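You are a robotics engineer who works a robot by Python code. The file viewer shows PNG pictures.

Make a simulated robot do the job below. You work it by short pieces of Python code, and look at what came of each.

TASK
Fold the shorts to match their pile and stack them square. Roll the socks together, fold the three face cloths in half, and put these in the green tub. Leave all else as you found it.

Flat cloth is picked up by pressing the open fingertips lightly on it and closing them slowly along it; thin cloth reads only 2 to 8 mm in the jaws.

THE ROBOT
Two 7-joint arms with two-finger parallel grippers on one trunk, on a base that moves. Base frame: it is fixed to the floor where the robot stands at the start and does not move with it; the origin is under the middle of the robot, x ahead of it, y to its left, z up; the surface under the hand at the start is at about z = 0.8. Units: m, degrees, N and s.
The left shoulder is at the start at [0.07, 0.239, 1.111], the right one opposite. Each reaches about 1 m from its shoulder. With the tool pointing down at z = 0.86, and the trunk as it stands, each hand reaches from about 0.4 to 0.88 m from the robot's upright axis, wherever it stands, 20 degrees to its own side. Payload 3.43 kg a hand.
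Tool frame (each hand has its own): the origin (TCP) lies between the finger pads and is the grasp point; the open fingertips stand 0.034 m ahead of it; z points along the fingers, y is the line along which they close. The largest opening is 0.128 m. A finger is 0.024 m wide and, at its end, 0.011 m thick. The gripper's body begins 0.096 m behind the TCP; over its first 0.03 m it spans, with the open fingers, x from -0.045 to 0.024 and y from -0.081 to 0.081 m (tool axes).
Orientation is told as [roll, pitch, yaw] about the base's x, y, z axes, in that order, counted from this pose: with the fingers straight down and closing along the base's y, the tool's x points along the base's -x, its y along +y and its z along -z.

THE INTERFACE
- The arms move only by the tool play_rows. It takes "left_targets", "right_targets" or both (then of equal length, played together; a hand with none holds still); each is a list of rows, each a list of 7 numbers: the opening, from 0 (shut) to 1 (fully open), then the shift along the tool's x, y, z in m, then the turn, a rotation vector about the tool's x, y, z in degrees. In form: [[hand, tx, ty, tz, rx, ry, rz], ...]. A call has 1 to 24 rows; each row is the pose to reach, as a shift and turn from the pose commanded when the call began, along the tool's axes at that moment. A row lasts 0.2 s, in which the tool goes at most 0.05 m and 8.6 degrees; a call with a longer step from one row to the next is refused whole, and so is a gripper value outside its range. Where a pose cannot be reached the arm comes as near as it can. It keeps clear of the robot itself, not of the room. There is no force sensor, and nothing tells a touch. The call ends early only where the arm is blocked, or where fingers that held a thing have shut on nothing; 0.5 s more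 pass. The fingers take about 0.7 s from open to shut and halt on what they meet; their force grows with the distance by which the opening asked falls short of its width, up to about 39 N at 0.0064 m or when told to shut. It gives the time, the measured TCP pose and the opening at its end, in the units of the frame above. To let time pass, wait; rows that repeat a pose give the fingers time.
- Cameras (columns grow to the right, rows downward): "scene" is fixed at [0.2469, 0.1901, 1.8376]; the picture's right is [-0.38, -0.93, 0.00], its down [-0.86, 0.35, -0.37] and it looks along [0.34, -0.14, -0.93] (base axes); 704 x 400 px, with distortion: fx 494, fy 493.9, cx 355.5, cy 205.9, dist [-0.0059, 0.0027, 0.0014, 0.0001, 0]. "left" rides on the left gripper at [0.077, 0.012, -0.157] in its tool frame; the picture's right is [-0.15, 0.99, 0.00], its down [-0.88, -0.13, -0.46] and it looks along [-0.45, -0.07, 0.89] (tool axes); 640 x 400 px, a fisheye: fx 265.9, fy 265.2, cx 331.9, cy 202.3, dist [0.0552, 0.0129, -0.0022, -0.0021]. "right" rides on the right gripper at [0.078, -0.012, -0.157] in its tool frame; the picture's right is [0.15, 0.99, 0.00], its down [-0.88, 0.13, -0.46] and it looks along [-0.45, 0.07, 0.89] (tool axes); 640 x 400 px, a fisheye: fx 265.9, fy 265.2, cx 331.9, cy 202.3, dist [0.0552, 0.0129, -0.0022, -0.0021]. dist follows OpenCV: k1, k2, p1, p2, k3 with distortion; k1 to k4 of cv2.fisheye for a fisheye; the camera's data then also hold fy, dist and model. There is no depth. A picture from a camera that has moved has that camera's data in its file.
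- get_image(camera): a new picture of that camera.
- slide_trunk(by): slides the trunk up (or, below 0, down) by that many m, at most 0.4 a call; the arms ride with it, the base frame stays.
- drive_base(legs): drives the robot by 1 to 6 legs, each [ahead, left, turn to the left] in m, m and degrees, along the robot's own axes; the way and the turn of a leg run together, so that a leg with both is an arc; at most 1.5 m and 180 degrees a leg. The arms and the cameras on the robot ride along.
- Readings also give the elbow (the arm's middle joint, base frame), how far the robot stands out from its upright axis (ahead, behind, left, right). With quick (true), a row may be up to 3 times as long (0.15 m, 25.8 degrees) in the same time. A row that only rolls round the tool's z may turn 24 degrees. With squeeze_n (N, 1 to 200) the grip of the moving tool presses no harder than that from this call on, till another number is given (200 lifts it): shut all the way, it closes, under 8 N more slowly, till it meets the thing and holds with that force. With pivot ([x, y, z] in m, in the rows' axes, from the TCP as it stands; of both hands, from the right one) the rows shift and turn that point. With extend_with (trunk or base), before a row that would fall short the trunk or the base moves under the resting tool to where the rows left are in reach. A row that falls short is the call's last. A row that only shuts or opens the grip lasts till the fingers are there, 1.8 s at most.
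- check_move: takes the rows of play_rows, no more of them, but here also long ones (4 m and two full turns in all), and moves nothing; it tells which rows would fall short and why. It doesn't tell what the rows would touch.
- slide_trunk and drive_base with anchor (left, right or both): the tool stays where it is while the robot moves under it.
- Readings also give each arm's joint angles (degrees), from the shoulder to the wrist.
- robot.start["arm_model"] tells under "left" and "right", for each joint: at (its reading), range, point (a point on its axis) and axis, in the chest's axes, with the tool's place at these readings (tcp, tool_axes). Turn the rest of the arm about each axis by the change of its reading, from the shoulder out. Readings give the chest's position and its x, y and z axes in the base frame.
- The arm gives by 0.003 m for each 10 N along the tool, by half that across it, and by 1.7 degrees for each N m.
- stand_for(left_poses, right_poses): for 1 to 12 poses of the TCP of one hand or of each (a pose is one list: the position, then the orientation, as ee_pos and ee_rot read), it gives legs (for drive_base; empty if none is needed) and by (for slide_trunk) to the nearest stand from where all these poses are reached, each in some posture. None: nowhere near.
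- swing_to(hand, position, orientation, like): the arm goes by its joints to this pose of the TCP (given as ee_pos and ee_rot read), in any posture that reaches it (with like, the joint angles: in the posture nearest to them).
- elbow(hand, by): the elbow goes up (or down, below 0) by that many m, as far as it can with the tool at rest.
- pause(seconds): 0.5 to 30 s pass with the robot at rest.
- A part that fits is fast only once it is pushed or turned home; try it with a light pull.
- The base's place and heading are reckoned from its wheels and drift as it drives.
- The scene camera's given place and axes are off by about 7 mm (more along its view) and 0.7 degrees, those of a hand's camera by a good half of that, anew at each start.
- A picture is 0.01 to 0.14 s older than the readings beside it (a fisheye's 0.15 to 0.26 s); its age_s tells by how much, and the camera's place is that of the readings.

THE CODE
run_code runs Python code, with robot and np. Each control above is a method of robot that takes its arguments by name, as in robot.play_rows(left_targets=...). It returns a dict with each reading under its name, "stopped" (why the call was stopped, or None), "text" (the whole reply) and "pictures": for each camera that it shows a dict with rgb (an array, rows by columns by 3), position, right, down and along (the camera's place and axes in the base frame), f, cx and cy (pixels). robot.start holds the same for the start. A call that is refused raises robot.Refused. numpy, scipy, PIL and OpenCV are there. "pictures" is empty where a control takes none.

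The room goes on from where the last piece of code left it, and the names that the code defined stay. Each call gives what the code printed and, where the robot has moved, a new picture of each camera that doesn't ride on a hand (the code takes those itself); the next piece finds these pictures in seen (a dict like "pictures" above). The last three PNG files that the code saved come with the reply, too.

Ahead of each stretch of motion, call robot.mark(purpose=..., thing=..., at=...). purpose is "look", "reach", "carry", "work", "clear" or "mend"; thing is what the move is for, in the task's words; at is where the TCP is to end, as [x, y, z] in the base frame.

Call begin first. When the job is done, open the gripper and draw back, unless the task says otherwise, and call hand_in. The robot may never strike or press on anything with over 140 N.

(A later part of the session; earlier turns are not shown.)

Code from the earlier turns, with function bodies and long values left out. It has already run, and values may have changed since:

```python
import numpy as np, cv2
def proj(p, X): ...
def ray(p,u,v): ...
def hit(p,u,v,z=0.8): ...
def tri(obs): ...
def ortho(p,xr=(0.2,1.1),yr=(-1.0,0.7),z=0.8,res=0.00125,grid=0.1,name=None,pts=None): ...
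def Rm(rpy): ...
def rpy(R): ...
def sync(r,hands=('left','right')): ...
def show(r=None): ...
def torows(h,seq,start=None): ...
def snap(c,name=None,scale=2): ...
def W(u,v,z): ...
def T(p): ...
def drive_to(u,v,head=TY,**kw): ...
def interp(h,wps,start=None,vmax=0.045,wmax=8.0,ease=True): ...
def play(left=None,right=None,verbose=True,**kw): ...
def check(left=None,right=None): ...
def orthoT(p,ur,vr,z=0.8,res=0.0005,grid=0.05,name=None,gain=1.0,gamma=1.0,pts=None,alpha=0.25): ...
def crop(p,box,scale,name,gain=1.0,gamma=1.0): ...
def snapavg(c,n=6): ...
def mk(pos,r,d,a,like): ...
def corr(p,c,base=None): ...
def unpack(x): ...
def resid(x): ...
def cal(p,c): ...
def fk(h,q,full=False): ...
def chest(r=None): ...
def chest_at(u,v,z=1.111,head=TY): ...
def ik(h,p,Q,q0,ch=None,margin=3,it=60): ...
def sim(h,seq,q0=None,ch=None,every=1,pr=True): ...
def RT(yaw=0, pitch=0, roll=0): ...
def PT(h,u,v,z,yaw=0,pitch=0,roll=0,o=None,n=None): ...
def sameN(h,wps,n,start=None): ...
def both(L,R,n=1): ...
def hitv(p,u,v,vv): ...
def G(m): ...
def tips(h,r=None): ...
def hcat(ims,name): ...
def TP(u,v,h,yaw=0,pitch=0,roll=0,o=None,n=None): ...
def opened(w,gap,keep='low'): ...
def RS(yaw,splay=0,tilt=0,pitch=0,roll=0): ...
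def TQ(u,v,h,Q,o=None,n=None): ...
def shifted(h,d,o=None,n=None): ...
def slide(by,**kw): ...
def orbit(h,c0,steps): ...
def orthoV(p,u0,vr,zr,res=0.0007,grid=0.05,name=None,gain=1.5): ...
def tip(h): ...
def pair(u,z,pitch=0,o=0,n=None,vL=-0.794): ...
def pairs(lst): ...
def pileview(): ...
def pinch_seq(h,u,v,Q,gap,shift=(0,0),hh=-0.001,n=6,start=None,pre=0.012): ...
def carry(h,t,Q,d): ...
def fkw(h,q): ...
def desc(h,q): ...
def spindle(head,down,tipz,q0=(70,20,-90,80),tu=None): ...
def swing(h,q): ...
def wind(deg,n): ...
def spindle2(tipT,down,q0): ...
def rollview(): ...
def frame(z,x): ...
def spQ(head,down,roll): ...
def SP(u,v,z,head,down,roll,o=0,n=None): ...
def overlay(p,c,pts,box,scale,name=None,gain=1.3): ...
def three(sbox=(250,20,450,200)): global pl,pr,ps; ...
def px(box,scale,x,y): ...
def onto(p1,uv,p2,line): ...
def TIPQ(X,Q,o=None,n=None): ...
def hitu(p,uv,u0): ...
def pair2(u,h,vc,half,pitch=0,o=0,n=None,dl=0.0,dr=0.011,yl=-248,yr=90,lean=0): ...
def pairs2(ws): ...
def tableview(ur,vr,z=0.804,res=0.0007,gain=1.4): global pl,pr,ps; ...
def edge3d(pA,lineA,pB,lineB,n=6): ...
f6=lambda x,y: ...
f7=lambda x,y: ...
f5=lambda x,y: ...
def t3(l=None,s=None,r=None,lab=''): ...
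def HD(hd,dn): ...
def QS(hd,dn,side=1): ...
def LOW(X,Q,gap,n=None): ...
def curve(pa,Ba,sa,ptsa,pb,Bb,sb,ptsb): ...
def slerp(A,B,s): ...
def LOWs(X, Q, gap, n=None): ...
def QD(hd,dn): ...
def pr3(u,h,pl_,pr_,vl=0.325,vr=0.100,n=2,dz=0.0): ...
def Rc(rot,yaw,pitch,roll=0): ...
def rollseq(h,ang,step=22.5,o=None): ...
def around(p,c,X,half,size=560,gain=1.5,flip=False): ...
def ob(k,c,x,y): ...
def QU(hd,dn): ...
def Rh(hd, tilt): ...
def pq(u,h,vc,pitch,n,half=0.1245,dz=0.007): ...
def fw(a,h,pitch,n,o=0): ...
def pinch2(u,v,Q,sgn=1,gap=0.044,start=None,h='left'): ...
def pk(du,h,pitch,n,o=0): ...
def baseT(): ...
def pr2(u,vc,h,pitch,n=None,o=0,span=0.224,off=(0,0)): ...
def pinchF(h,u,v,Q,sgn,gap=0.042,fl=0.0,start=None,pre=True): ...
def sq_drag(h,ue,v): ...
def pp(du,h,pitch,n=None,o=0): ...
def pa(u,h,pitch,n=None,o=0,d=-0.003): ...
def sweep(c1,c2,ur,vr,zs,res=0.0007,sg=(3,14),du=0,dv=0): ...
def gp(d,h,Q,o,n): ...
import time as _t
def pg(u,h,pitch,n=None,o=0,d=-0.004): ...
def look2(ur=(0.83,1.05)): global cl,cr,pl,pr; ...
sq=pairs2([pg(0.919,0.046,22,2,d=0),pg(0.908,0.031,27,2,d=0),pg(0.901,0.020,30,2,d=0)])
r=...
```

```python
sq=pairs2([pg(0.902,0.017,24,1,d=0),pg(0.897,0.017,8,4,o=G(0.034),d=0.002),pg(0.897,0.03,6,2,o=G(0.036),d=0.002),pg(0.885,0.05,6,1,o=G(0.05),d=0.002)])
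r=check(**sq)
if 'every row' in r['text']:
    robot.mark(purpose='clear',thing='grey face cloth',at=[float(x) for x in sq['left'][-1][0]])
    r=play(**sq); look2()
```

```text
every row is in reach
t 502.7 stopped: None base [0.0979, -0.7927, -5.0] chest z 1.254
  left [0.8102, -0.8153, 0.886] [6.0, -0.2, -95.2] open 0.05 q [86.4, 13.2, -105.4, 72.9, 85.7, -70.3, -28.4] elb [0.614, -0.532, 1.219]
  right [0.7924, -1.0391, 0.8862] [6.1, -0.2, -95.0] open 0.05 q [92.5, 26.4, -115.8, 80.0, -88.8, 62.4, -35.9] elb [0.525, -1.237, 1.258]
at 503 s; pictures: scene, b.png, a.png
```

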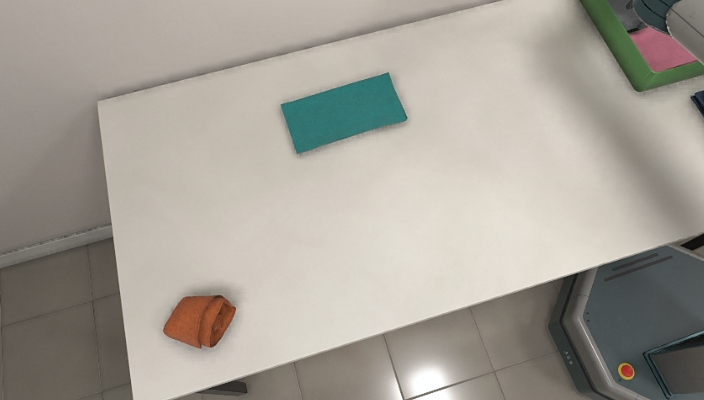

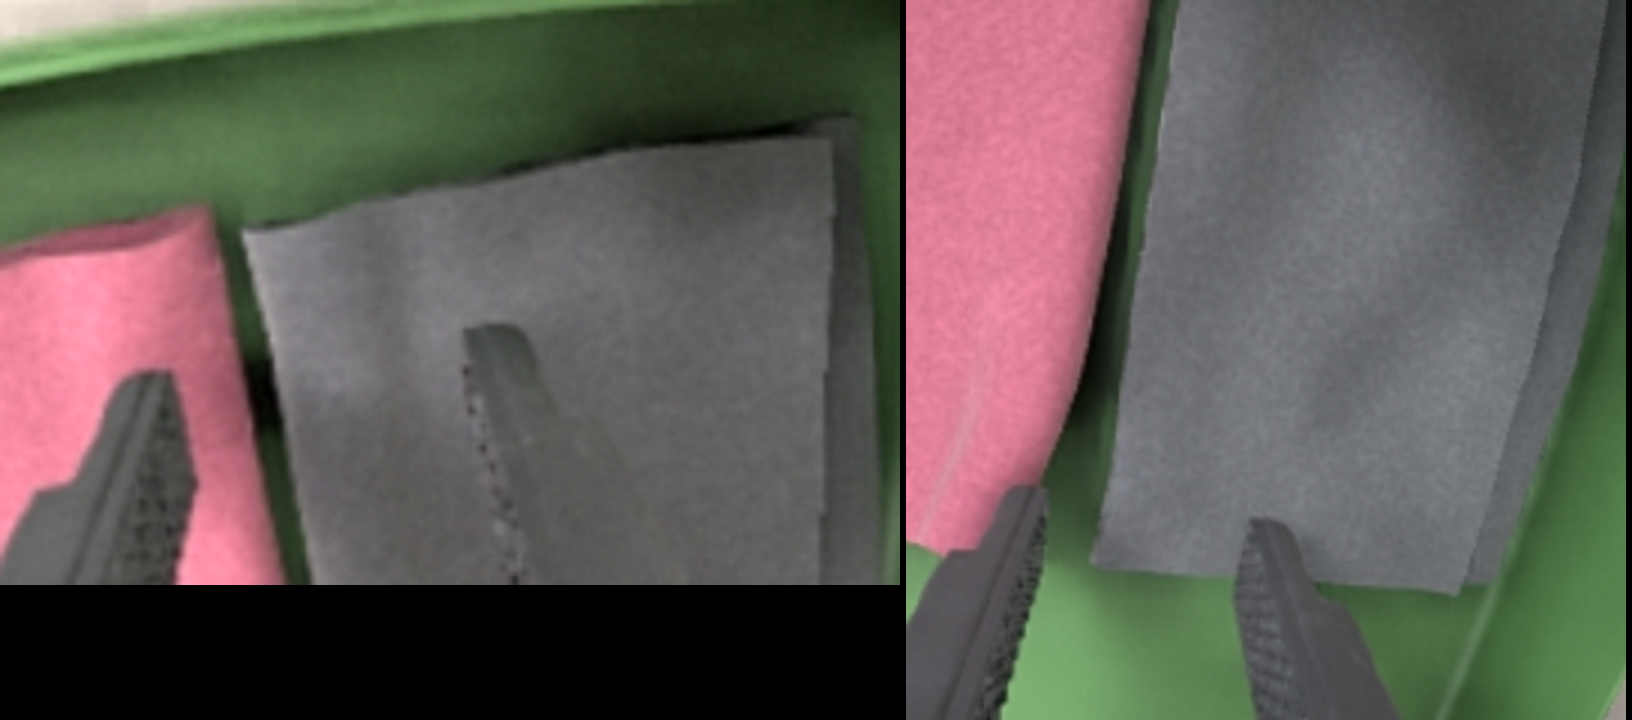

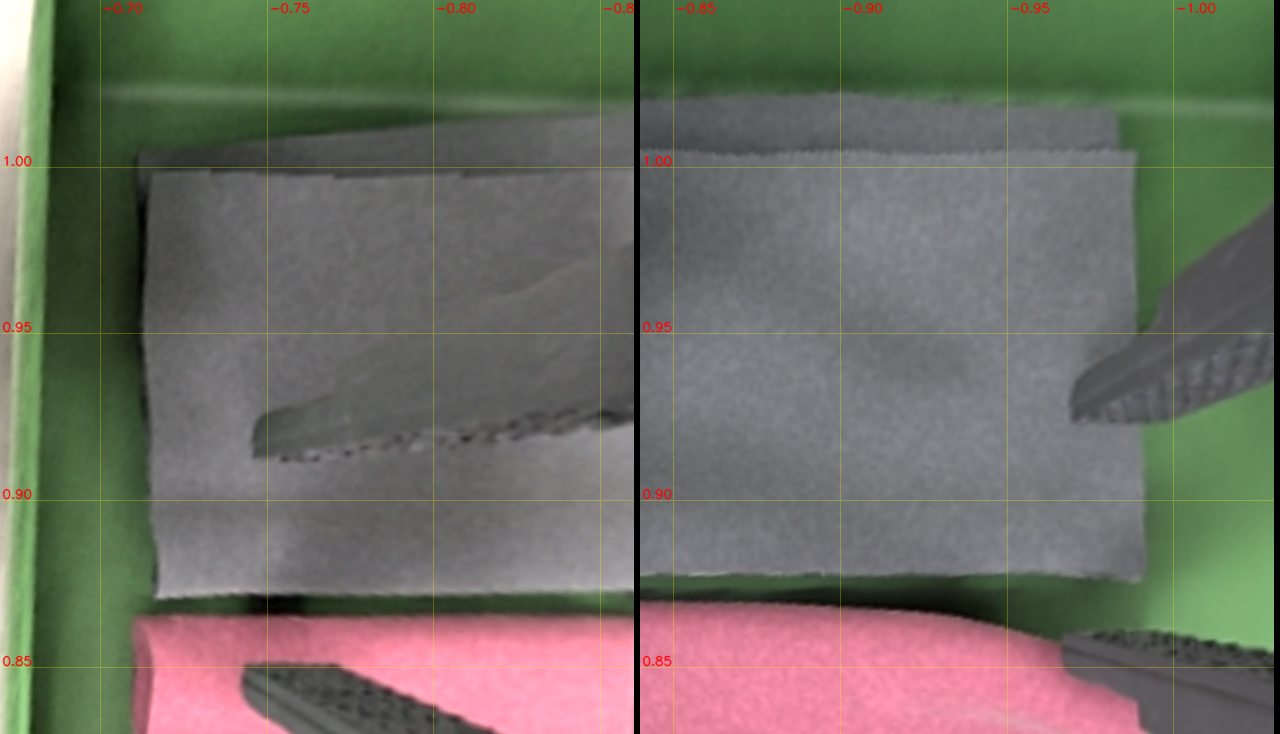

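```python
sq=pairs2([pg(0.86,0.125,3,3,o=G(0.044),d=0.0)])
r=check(**sq)
if 'every row' in r['text']:
    robot.mark(purpose='clear',thing='grey face cloth',at=[float(x) for x in sq['left'][-1][0]])
    r=play(**sq)
    pl=snapavg('left',6); pr=snapavg('right',6); cl,cr=cal(pl,'left'),cal(pr,'right')
    hcat([orthoT(cl,(0.69,1.05),(-0.92,-0.67),z=0.812,res=0.0004,gain=1.5),orthoT(cr,(0.69,1.05),(-1.06,-0.80),z=0.812,res=0.0004,gain=1.5)],'a.png')
    crop(pr,(150,20,450,240),4,'right.png',gain=1.3)
    zs=np.arange(0.795,0.845,0.001)
    s=sweep(cl,cr,(0.72,1.03),(-0.885,-0.83),zs,sg=(4,25),du=0.005); col=s[:,:,s.shape[2]//2]
    print([(round(1.03-i*0.0007,3),float(zs[col[:,i].argmax()].round(3)),float(col[:,i].max().round(1))) for i in range(0,col.shape[1],14)])
```

```text
every row is in reach
t 504.0 stopped: None base [0.0979, -0.7927, -5.0] chest z 1.254
  left [0.7875, -0.8136, 0.9605] [3.2, 0.0, -95.3] open 0.0428 q [91.6, 15.4, -101.5, 78.8, 90.6, -77.8, -26.6] elb [0.614, -0.516, 1.26]
  right [0.7676, -1.0368, 0.9608] [2.9, 0.1, -95.0] open 0.0428 q [98.6, 29.2, -113.1, 85.9, -83.4, 70.0, -35.6] elb [0.513, -1.255, 1.3]
[(1.03, 0.817, 0.9), (1.02, 0.817, 0.6), (1.01, 0.81, 0.7), (1.001, 0.81, 0.9), (0.991, 0.815, 0.7), (0.981, 0.815, 0.5), (0.971, 0.814, 0.5), (0.961, 0.813, 0.4), (0.952, 0.814, 0.3), (0.942, 0.836, 0.1), (0.932, 0.844, 0.2), (0.922, 0.818, 0.2), (0.912, 0.821, 0.2), (0.903, 0.824, 0.1), (0.893, 0.829, 0.3), (0.883, 0.823, 0.4), (0.873, 0.801, 0.9), (0.863, 0.799, 0.9), (0.854, 0.82, 0.8), (0.844, 0.819, 0.4), (0.834, 0.815, 0.3), (0.824, 0.814, 0.3), (0.814, 0.813, 0.4), (0.805, 0.812, 0.2), (0.795, 0.832, 0.2), (0.785, 0.83, 0.2), (0.775, 0.834, 0.1), (0.765, 0.814, 0.2), (0.756, 0.844, 0.2), (0.746, 0.844, 0.2), (0.736, 0.821, 0.3), (0.726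, 0.799, 0.5)]
at 504 s; pictures: scene, a.png, right.png
```

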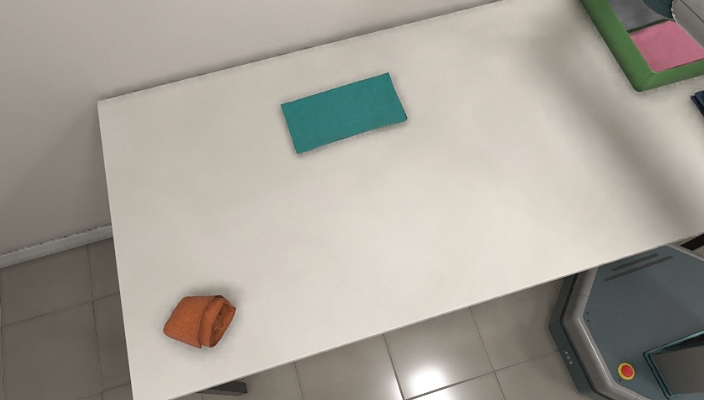

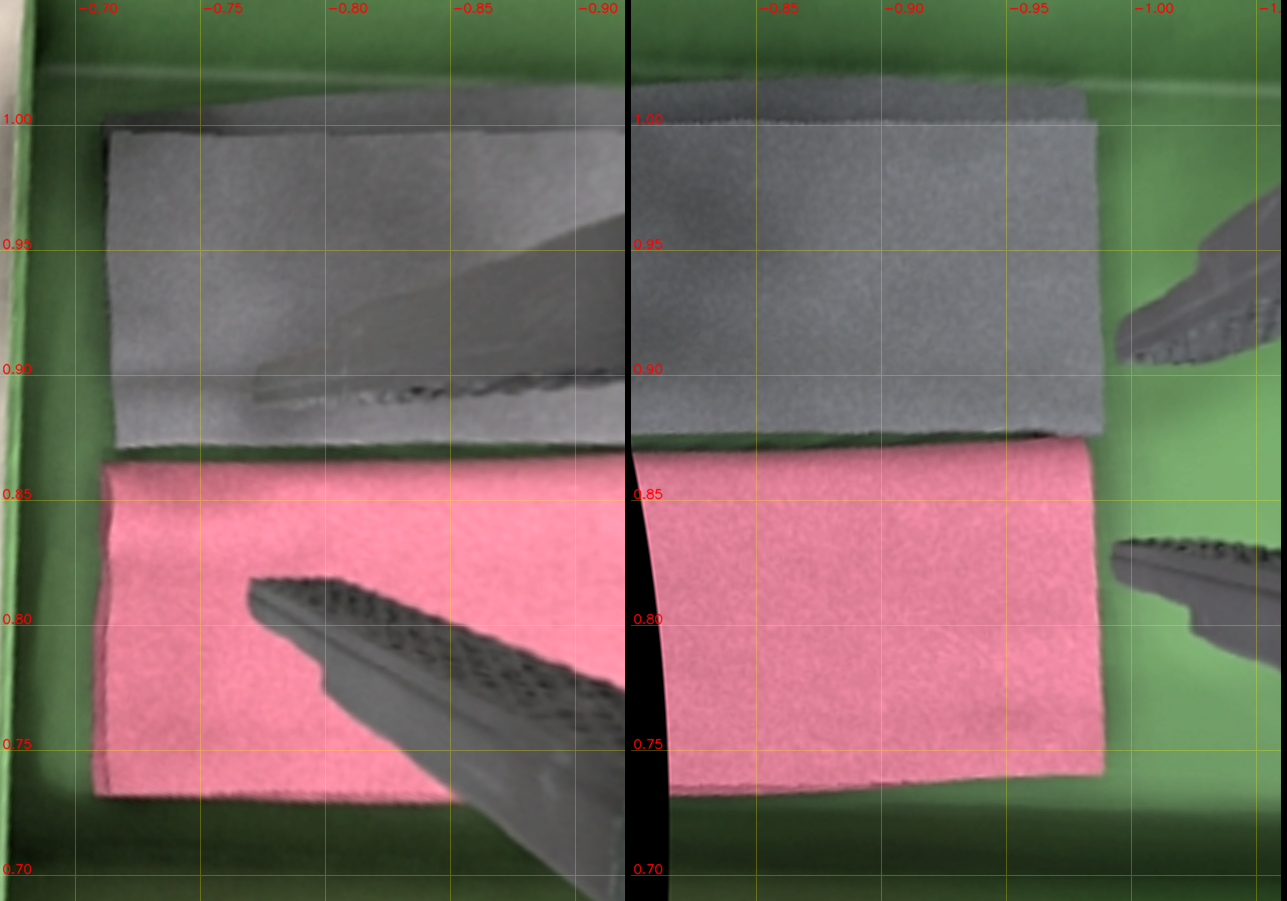

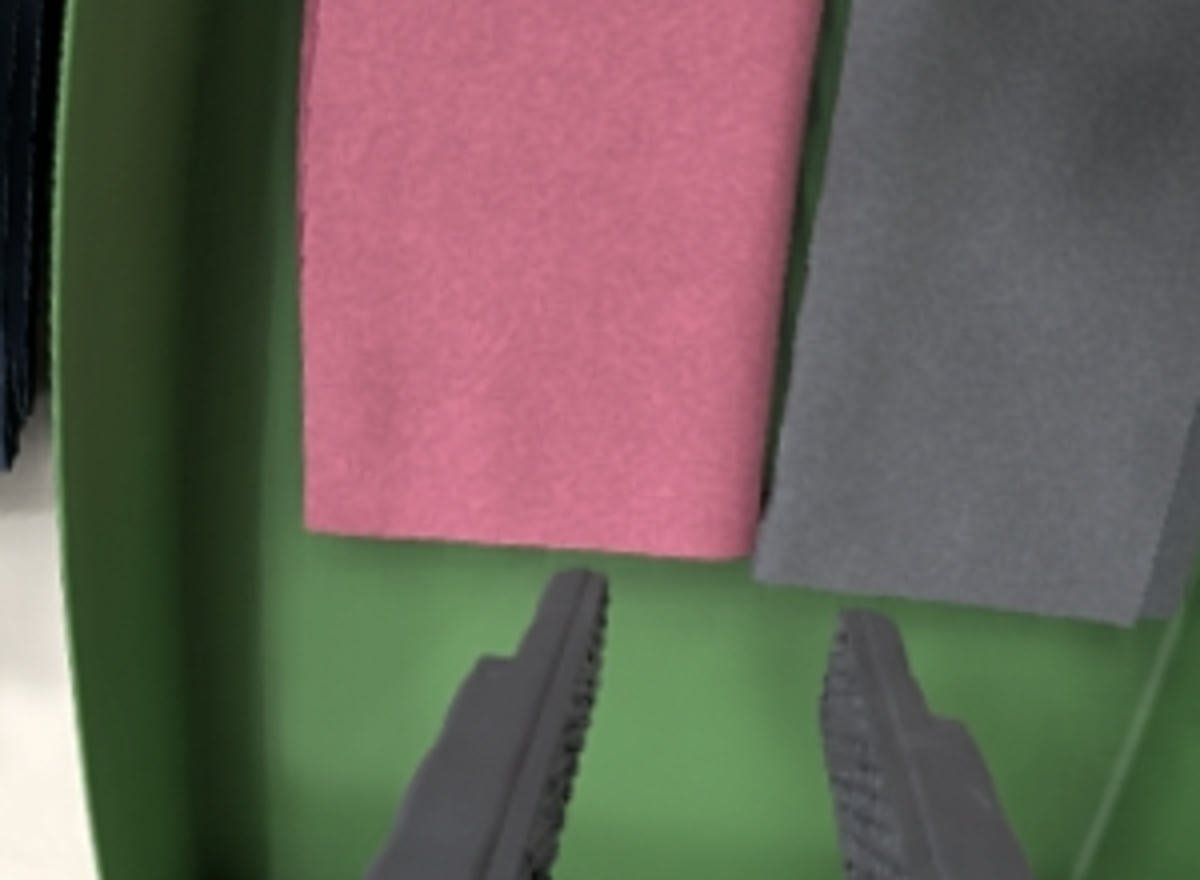

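```python
rt=2.0; Qt=Rc(rt,-90,-4); g=0.042
nt=-np.array([np.cos(np.radians(rt)),np.sin(np.radians(rt))])
eL=np.array([0.937,0.160]); eR=np.array([0.945,-0.064])
cL=eL+nt*(g/2-0.003); cR=eR+nt*(g/2-0.003)
robot.mark(purpose='reach',thing='teal face cloth',at=[float(x) for x in TQ(*cL,0.05,Qt)[0]])
r=drive_to(0.185,0.075); print(r['stopped'],baseT())
sq=both([TQ(*cL,0.05,Qt,G(g))],[TQ(*cR,0.05,Qt,G(g))],3)
r=check(**sq)
if 'every row' in r['text']:
    r=play(**sq)
    pl=snapavg('left',4); pr=snapavg('right',4); cl,cr=cal(pl,'left'),cal(pr,'right')
    hcat([orthoT(cl,(0.76,1.0),(0.06,0.24),z=0.808,res=0.0003,gain=1.2,pts=[eL]),orthoT(cr,(0.76,1.0),(-0.13,0.05),z=0.808,res=0.0003,gain=1.2,pts=[eR])],'a.png')
```

```text
None (array([0.18214199, 0.07069897]), -5.4)
every row is in reach
t 510.0 stopped: None base [0.1878, 0.0541, -5.4] chest z 1.254
  left [0.9321, 0.0765, 0.8857] [-4.0, 0.0, -93.1] open 0.0428 q [83.6, 12.0, -100.2, 55.8, 94.0, -79.5, -44.0] elb [0.705, 0.305, 1.201]
  right [0.9196, -0.1472, 0.8857] [-4.3, 0.0, -93.2] open 0.0428 q [87.7, 13.8, -110.5, 54.8, -76.8, 74.8, -53.3] elb [0.647, -0.301, 1.226]
at 510 s; pictures: scene, a.png
```

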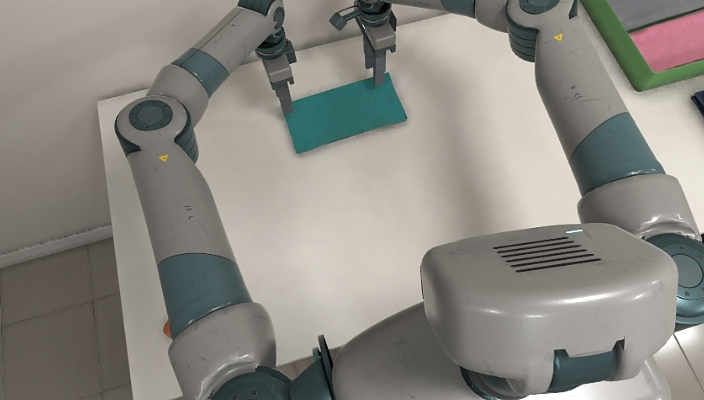

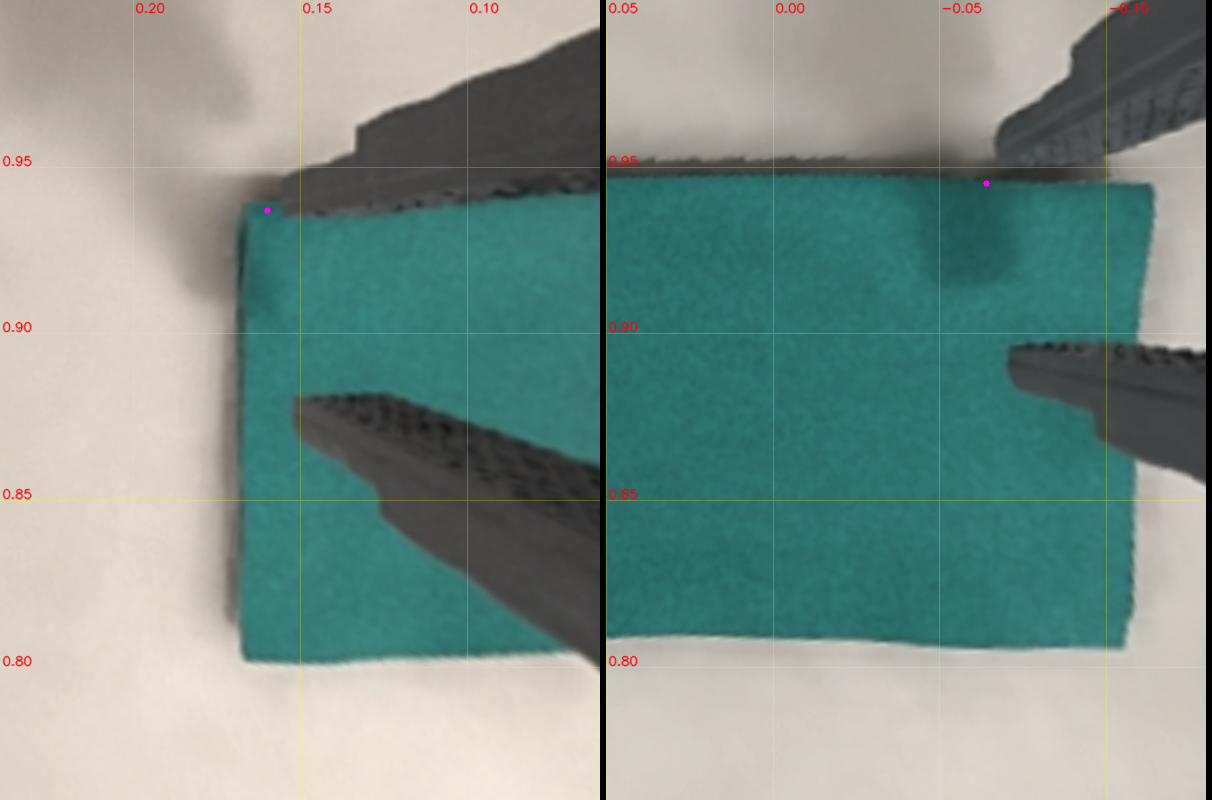

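```python
rt=1.4; Qt=Rc(rt,-90,-4); g=0.043
nt=-np.array([np.cos(np.radians(rt)),np.sin(np.radians(rt))])
eL=np.array([0.9415,0.139]); eR=np.array([0.947,-0.085])
cL=eL+nt*(g/2-0.003); cR=eR+nt*(g/2-0.003)
def tp_(d,h,Q,o,n): return TQ(*(cL+nt*d),h,Q,o,n),TQ(*(cR+nt*d),h,Q,o,n)
sq=pairs2([tp_(0,0.022,Qt,G(g),3),tp_(0,0.0010,Qt,G(g),2),tp_(0,0.0010,Qt,G(g),1),tp_(0.010,0.0015,Qt,0,6),tp_(0.010,0.0015,Qt,0,1)])
r=check(**sq)
if 'every row' in r['text']:
    robot.mark(purpose='reach',thing='teal face cloth',at=[float(x) for x in sq['left'][-1][0]])
    r=play(**sq)
    pl=snap('left'); pr=snap('right')
    hcat([crop(pl,(200,90,440,240),3,None,gain=1.4),crop(pr,(200,90,440,240),3,None,gain=1.4)],'a.png')
    if not r['bad'] and min(r['left_opening'],r['right_opening'])>0.0035:
        sq=pairs2([tp_(0.03,0.05,Qt,0,3),tp_(0.07,0.10,Rc(rt,-90,-5),0,2),tp_(0.09,0.145,Rc(rt,-90,-6),0,2)])
        robot.mark(purpose='carry',thing='teal face cloth',at=[float(x) for x in sq['left'][-1][0]])
        r=play(**sq)
        pl=snap('left'); pr=snap('right'); ps=snap('scene')
        hcat([crop(pl,(260,90,400,200),6,None,gain=1.5),crop(pr,(220,40,460,240),3,None,gain=1.4)],'b.png')
        crop(ps,(260,50,440,170),7,'c.png',gain=1.3)
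```

```text
every row is in reach
t 512.9 stopped: None base [0.1879, 0.0541, -5.4] chest z 1.2547
  left [0.9256, 0.0546, 0.8416] [-3.8, -0.1, -93.8] open 0.0101 q [80.0, 8.4, -101.5, 51.3, 93.0, -76.2, -45.2] elb [0.701, 0.278, 1.174]
  right [0.9113, -0.1668, 0.8417] [-4.0, 0.1, -93.7] open 0.0065 q [84.1, 15.3, -111.1, 54.4, -78.7, 71.3, -54.1] elb [0.642, -0.312, 1.2]
t 514.9 stopped: None base [0.1878, 0.0541, -5.4] chest z 1.255
  left [0.8448, 0.0612, 0.9813] [-5.9, -0.2, -93.7] open 0.009 q [92.5, 18.8, -99.9, 80.8, 99.0, -83.8, -27.4] elb [0.704, 0.355, 1.268]
  right [0.8307, -0.1622, 0.9812] [-5.9, -0.1, -93.7] open 0.0054 q [98.8, 26.2, -110.7, 83.5, -75.4, 77.9, -38.4] elb [0.612, -0.387, 1.305]
at 515 s; pictures: scene, a.png, b.png, c.png
```

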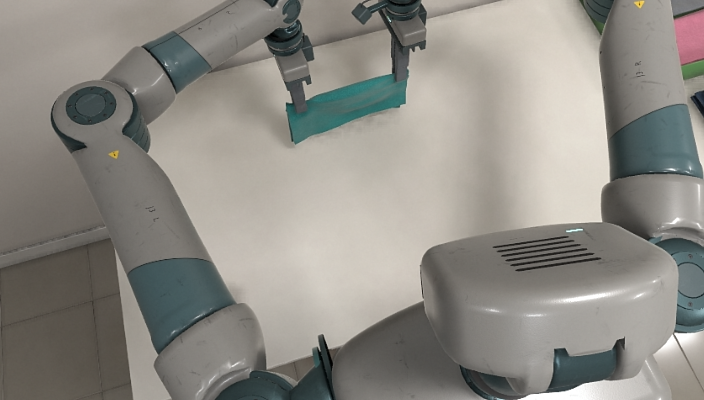

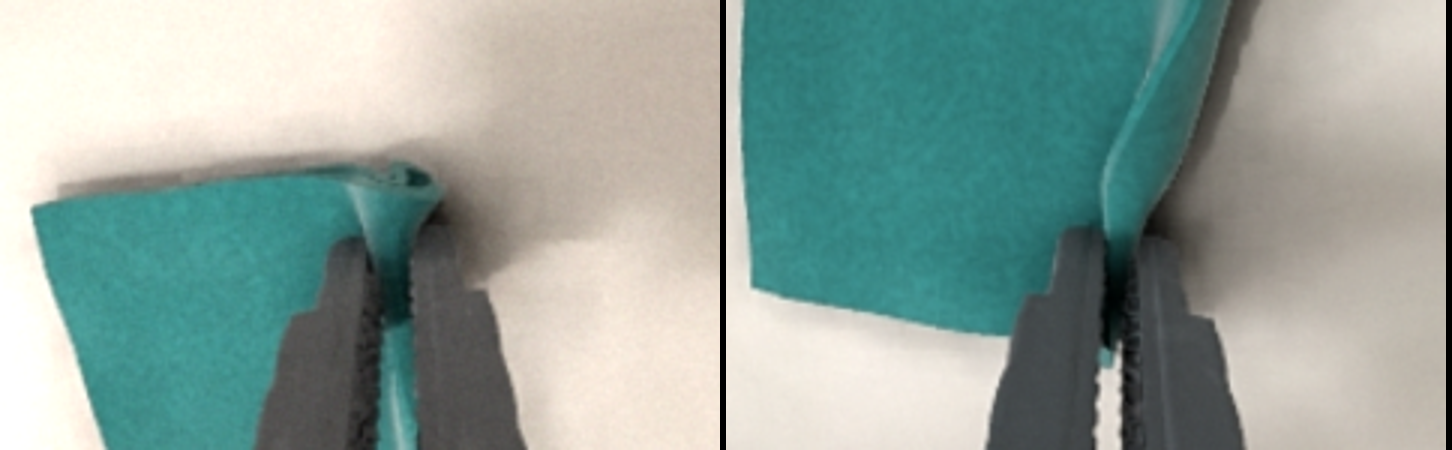

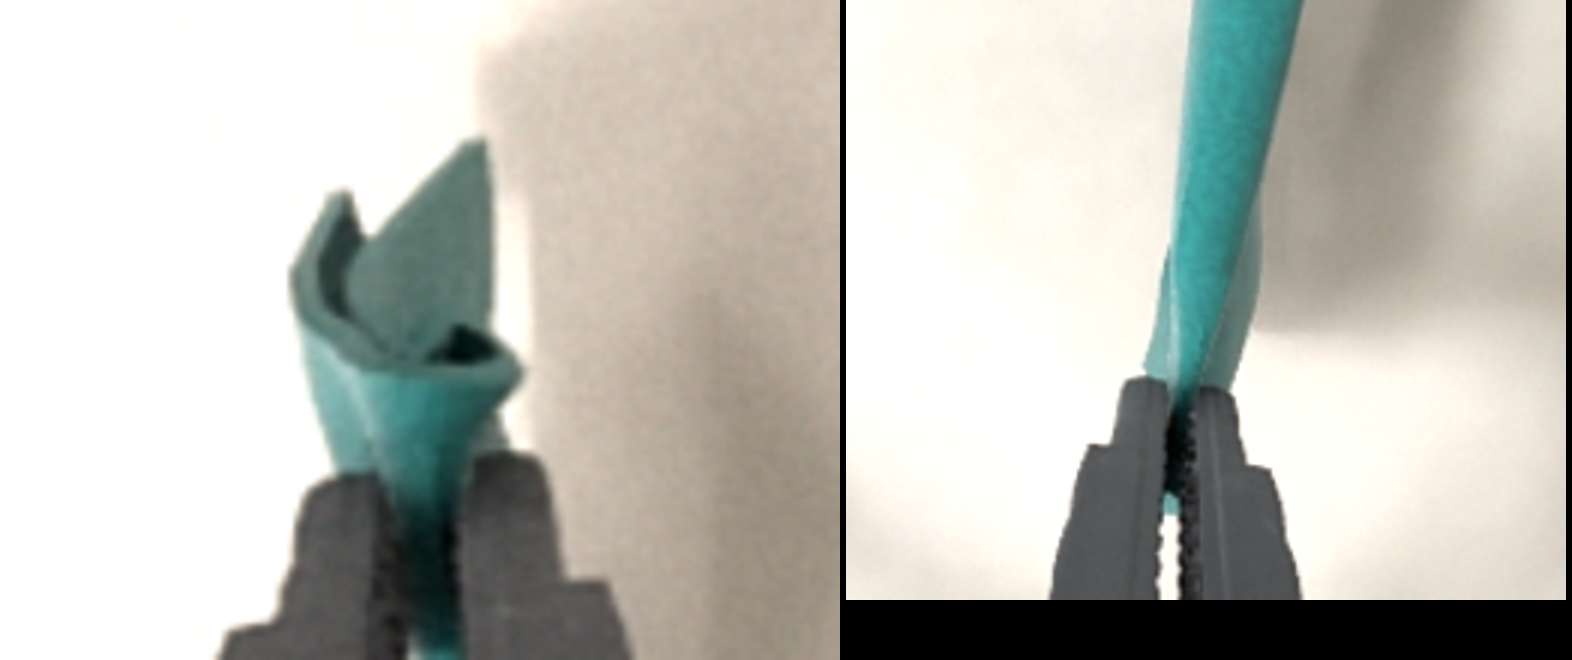

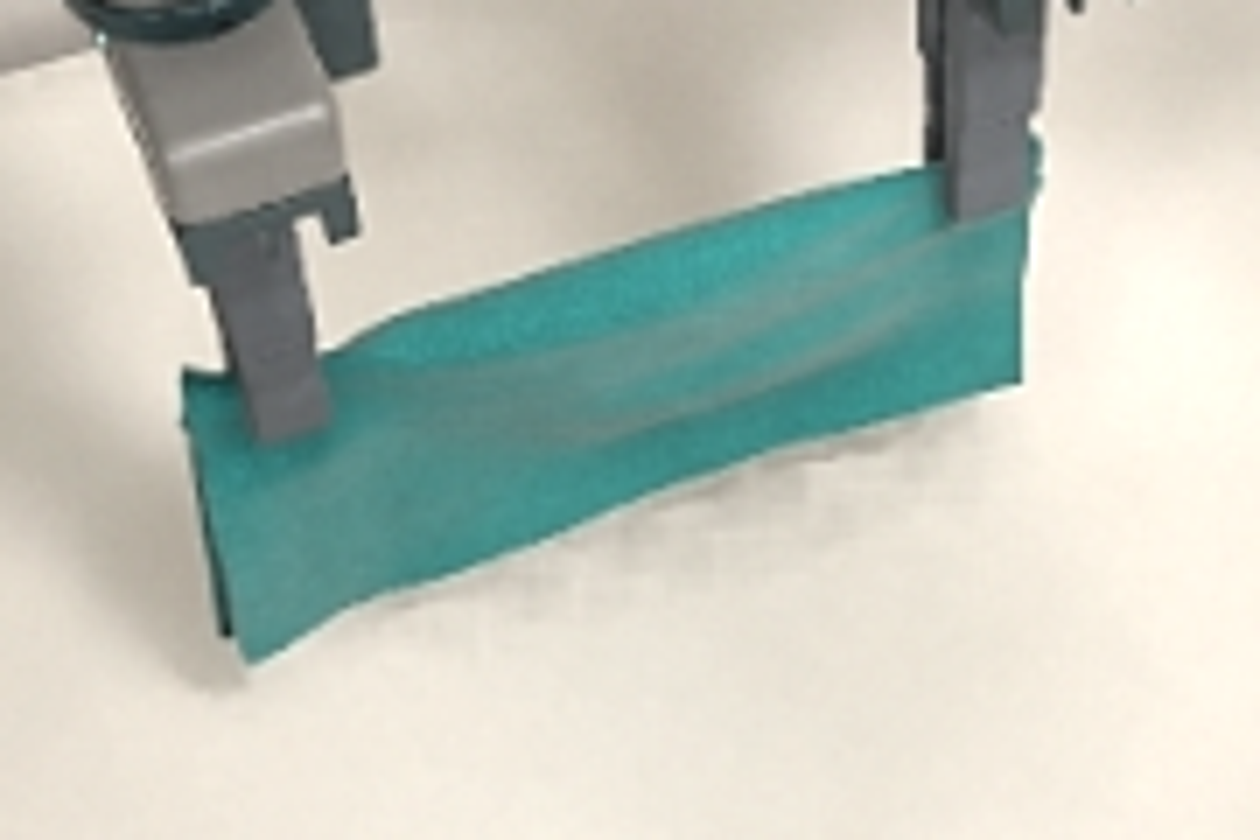

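```python
b,hd=baseT(); print(b,hd)
goal=np.array([0.165,-0.80]); off=b-goal
ws=[pr2(0.79,-0.858,0.235,-6,n=4,span=0.224,off=off)]
sq=pairs2(ws); r=check(**sq)
if 'every row' in r['text']:
    robot.mark(purpose='carry',thing='teal face cloth',at=[float(x) for x in pr2(0.79,-0.858,0.235,-6)[0][0]])
    r=play(**sq)
    if not r['bad'] and r['right_opening']>0.0035:
        r=drive_to(*goal); show()
        _t.sleep(1.0)
        pl=snapavg('left',3); pr=snapavg('right',3); cl,cr=cal(pl,'left'),cal(pr,'right')
        hcat([orthoT(c,(0.66,1.08),(-1.18,-0.64),z=0.81,res=0.0008,gain=1.5) for c in(cl,cr)],'a.png')
        hcat([crop(pl,(260,90,400,200),6,None,gain=1.3),crop(pr,(250,0,420,240),3,None,gain=1.3)],'b.png')
        for h in('left','right'): print(h,T(tip(h)))
```

```text
[0.18212387 0.07089814] -5.4
every row is in reach
t 518.6 stopped: None base [0.1878, 0.0541, -5.4] chest z 1.2533
  left [0.819, 0.0517, 1.0714] [-6.0, -0.3, -95.1] open 0.009 q [98.9, 19.4, -95.3, 85.7, 103.9, -90.3, -24.0] elb [0.699, 0.36, 1.315]
  right [0.7985, -0.1711, 1.0711] [-6.2, 0.0, -95.0] open 0.0054 q [107.3, 30.3, -108.8, 90.9, -70.2, 83.5, -34.3] elb [0.585, -0.413, 1.358]
t 523.0 stopped: None base [0.0866, -0.8085, -5.9] chest z 1.2533
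  left [0.7177, -0.8172, 1.0711] [-6.0, -0.2, -95.5] open 0.009 q [98.9, 19.6, -95.3, 85.9, 103.8, -90.3, -23.9] elb [0.6, -0.506, 1.315]
  right [0.6957, -1.0404, 1.0706] [-6.2, 0.2, -95.5] open 0.0054 q [107.3, 30.3, -108.8, 90.9, -70.1, 83.5, -34.2] elb [0.48, -1.279, 1.358]
left [ 0.78525664 -0.74888915  1.03728646]
right [ 0.7834596  -0.97292783  1.03679907]
at 524 s; pictures: scene, a.png, b.png
```

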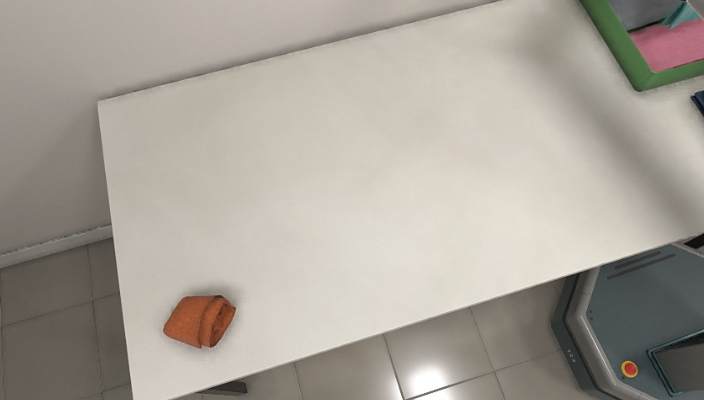

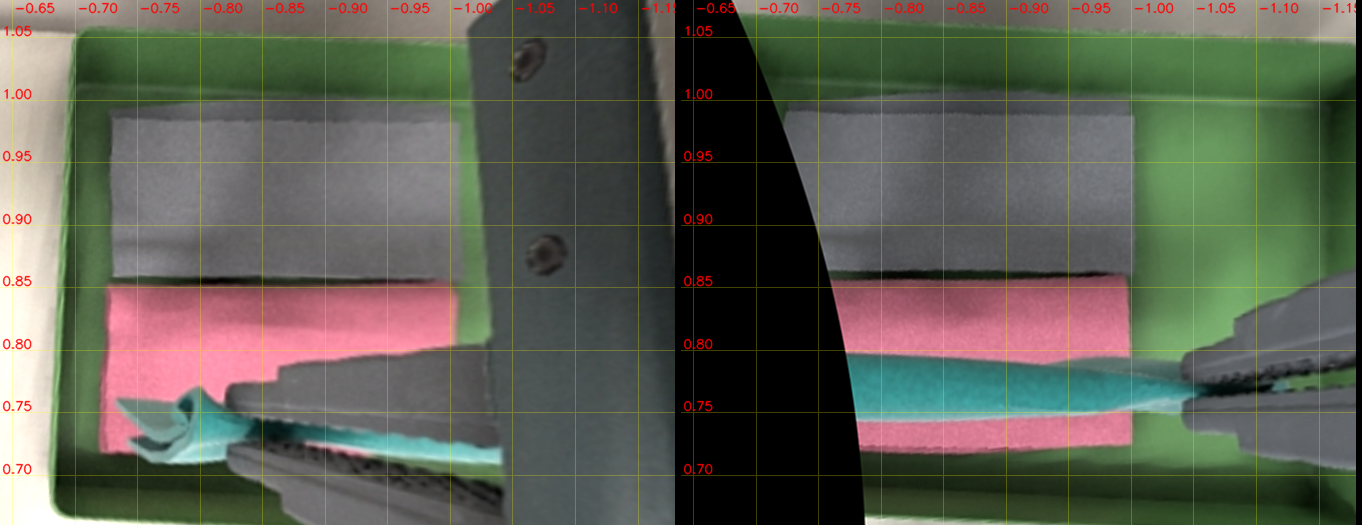

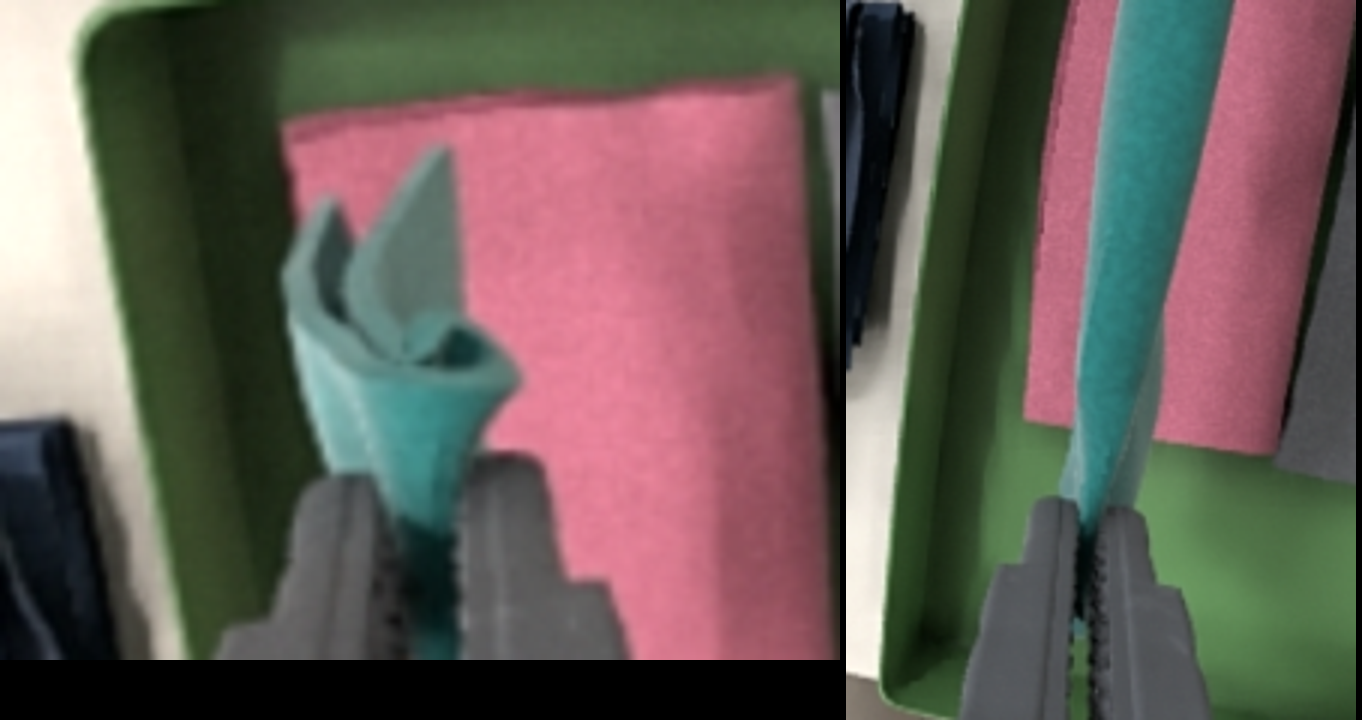

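```python
vc=-0.864
def pg(u,h,pitch,n=None,o=0,d=0.002): return TP(u,vc+0.112,h,-90,pitch,o=o,n=n),TP(u+d,vc-0.112,h,-90,pitch,o=o,n=n)
sq=pairs2([pg(0.762,0.185,-7,2),pg(0.742,0.145,-8,2),pg(0.744,0.134,-9,1),pg(0.757,0.122,-10,1),pg(0.778,0.107,-12,1),pg(0.80,0.087,-14,2)])
r=check(**sq)
def look3(ur=(0.68,0.90)):
    global pl,pr,cl,cr
    pl=snapavg('left',3); pr=snapavg('right',3); cl,cr=cal(pl,'left'),cal(pr,'right')
    hcat([crop(pl,(200,90,400,220),4.5,None,gain=1.5),crop(pr,(180,0,420,240),3,None,gain=1.5)],'b.png')
    hcat([orthoT(cl,ur,(-0.88,-0.69),z=0.82,res=0.0003,gain=1.6),orthoT(cr,ur,(-1.05,-0.86),z=0.82,res=0.0003,gain=1.6)],'a.png')
if 'every row' in r['text']:
    robot.mark(purpose='carry',thing='teal face cloth',at=[float(x) for x in sq['left'][-1][0]])
    r=play(**sq); look3()
```

```text
every row is in reach
t 526.7 stopped: None base [0.0866, -0.8081, -5.9] chest z 1.2542
  left [0.7361, -0.8205, 0.9219] [-13.9, -0.2, -95.1] open 0.009 q [85.6, 14.4, -98.6, 70.9, 100.7, -86.7, -33.7] elb [0.607, -0.544, 1.217]
  right [0.7184, -1.0436, 0.9228] [-13.8, -0.1, -95.2] open 0.0047 q [92.8, 24.7, -111.7, 76.0, -72.0, 80.0, -43.8] elb [0.515, -1.244, 1.262]
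at 527 s; pictures: scene, b.png, a.png
```

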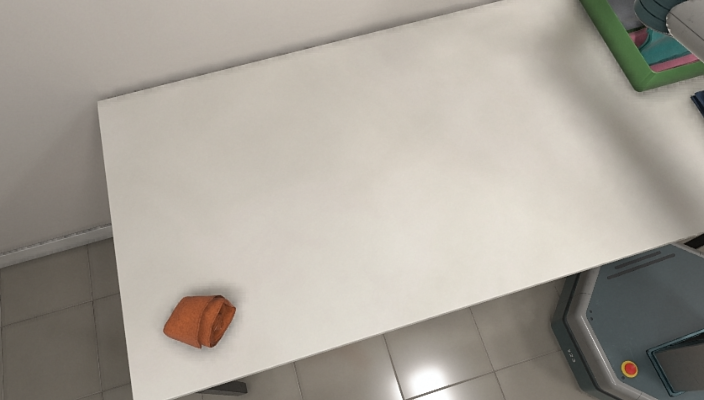

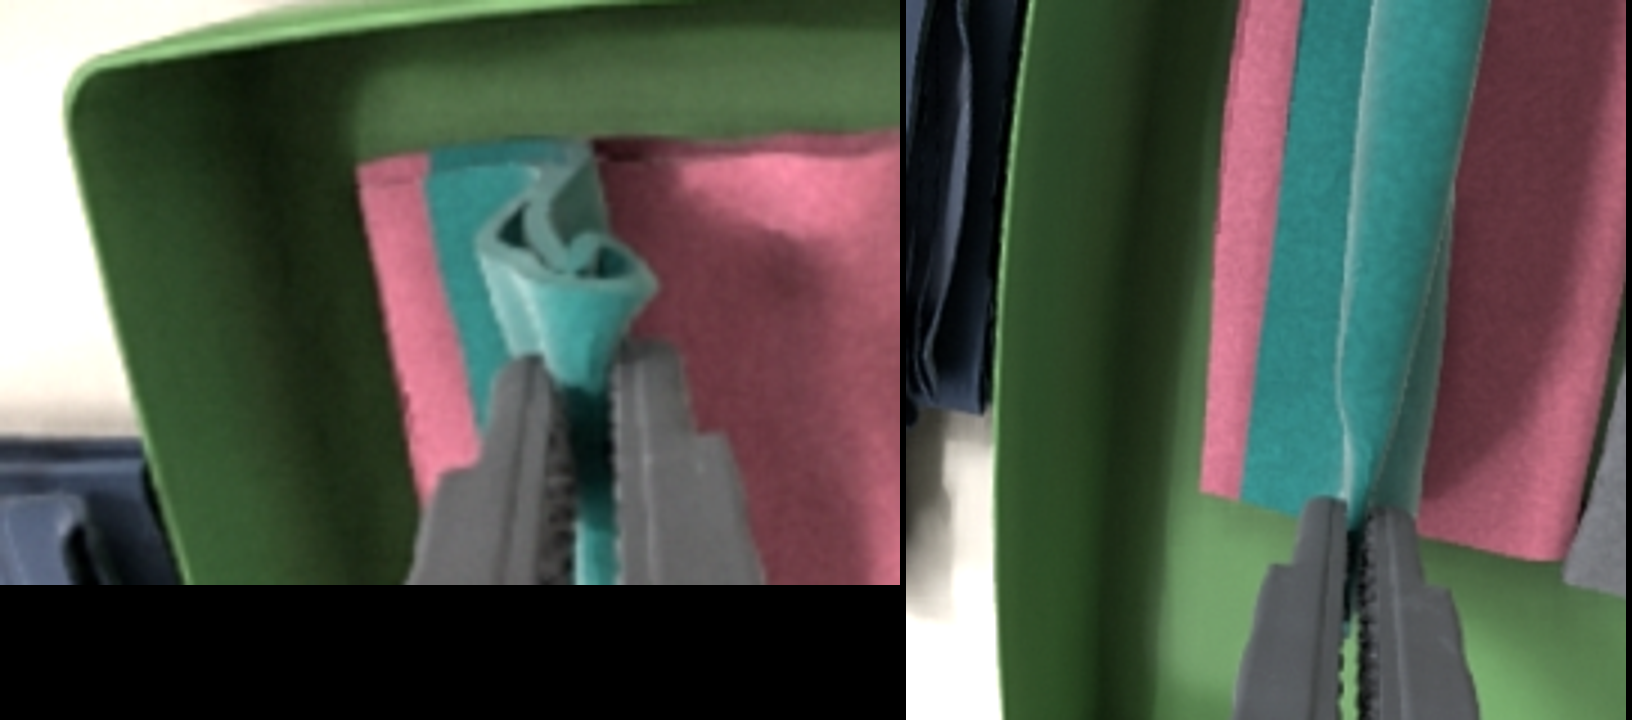

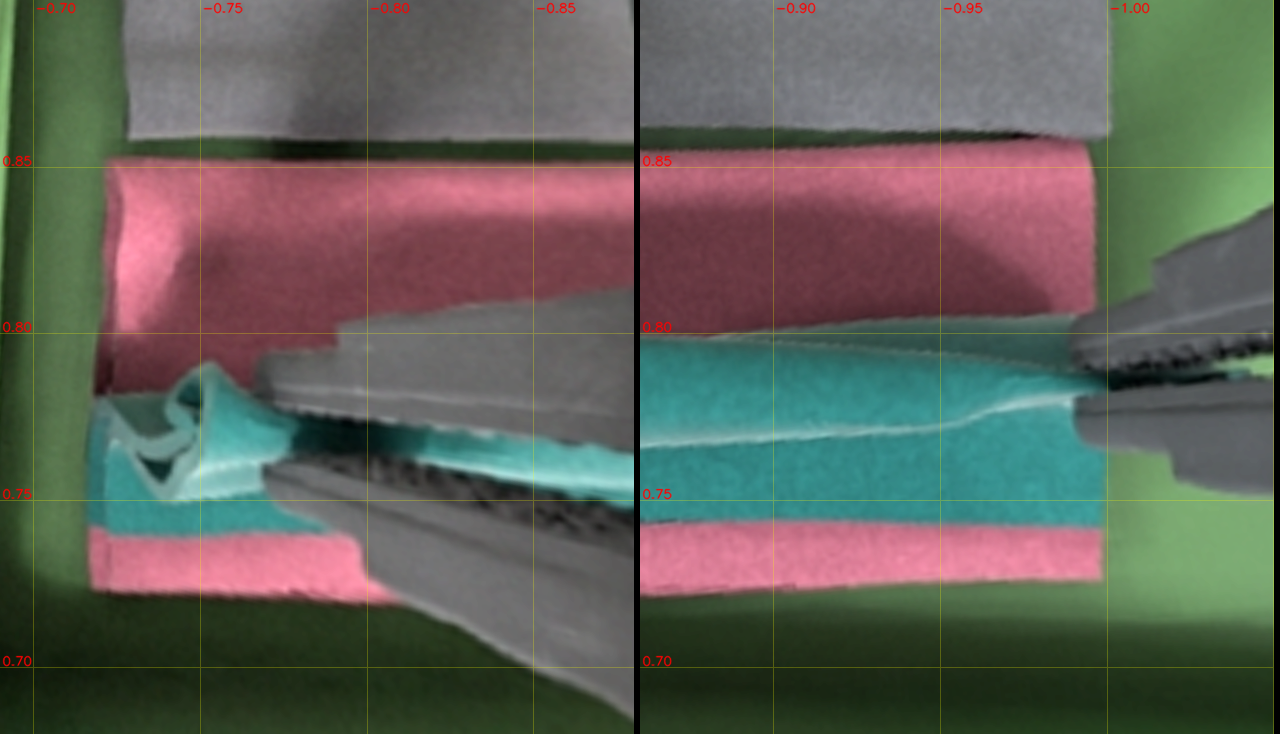

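```python
sq=pairs2([pg(0.822,0.067,-16,2),pg(0.840,0.047,-18,2),pg(0.850,0.033,-18,2)])
r=check(**sq)
if 'every row' in r['text']:
    robot.mark(purpose='carry',thing='teal face cloth',at=[float(x) for x in sq['left'][-1][0]])
    r=play(**sq); look3((0.70,0.92))
```

```text
every row is in reach
t 528.5 stopped: None base [0.0866, -0.8081, -5.9] chest z 1.2542
  left [0.7891, -0.8252, 0.867] [-17.8, 0.0, -95.1] open 0.009 q [79.8, 3.7, -98.1, 41.8, 100.7, -90.2, -51.7] elb [0.599, -0.623, 1.174]
  right [0.7709, -1.0486, 0.8676] [-17.7, 0.0, -95.4] open 0.0047 q [84.9, 14.8, -110.7, 49.4, -69.7, 85.0, -58.9] elb [0.54, -1.174, 1.206]
at 529 s; pictures: scene, b.png, a.png
```

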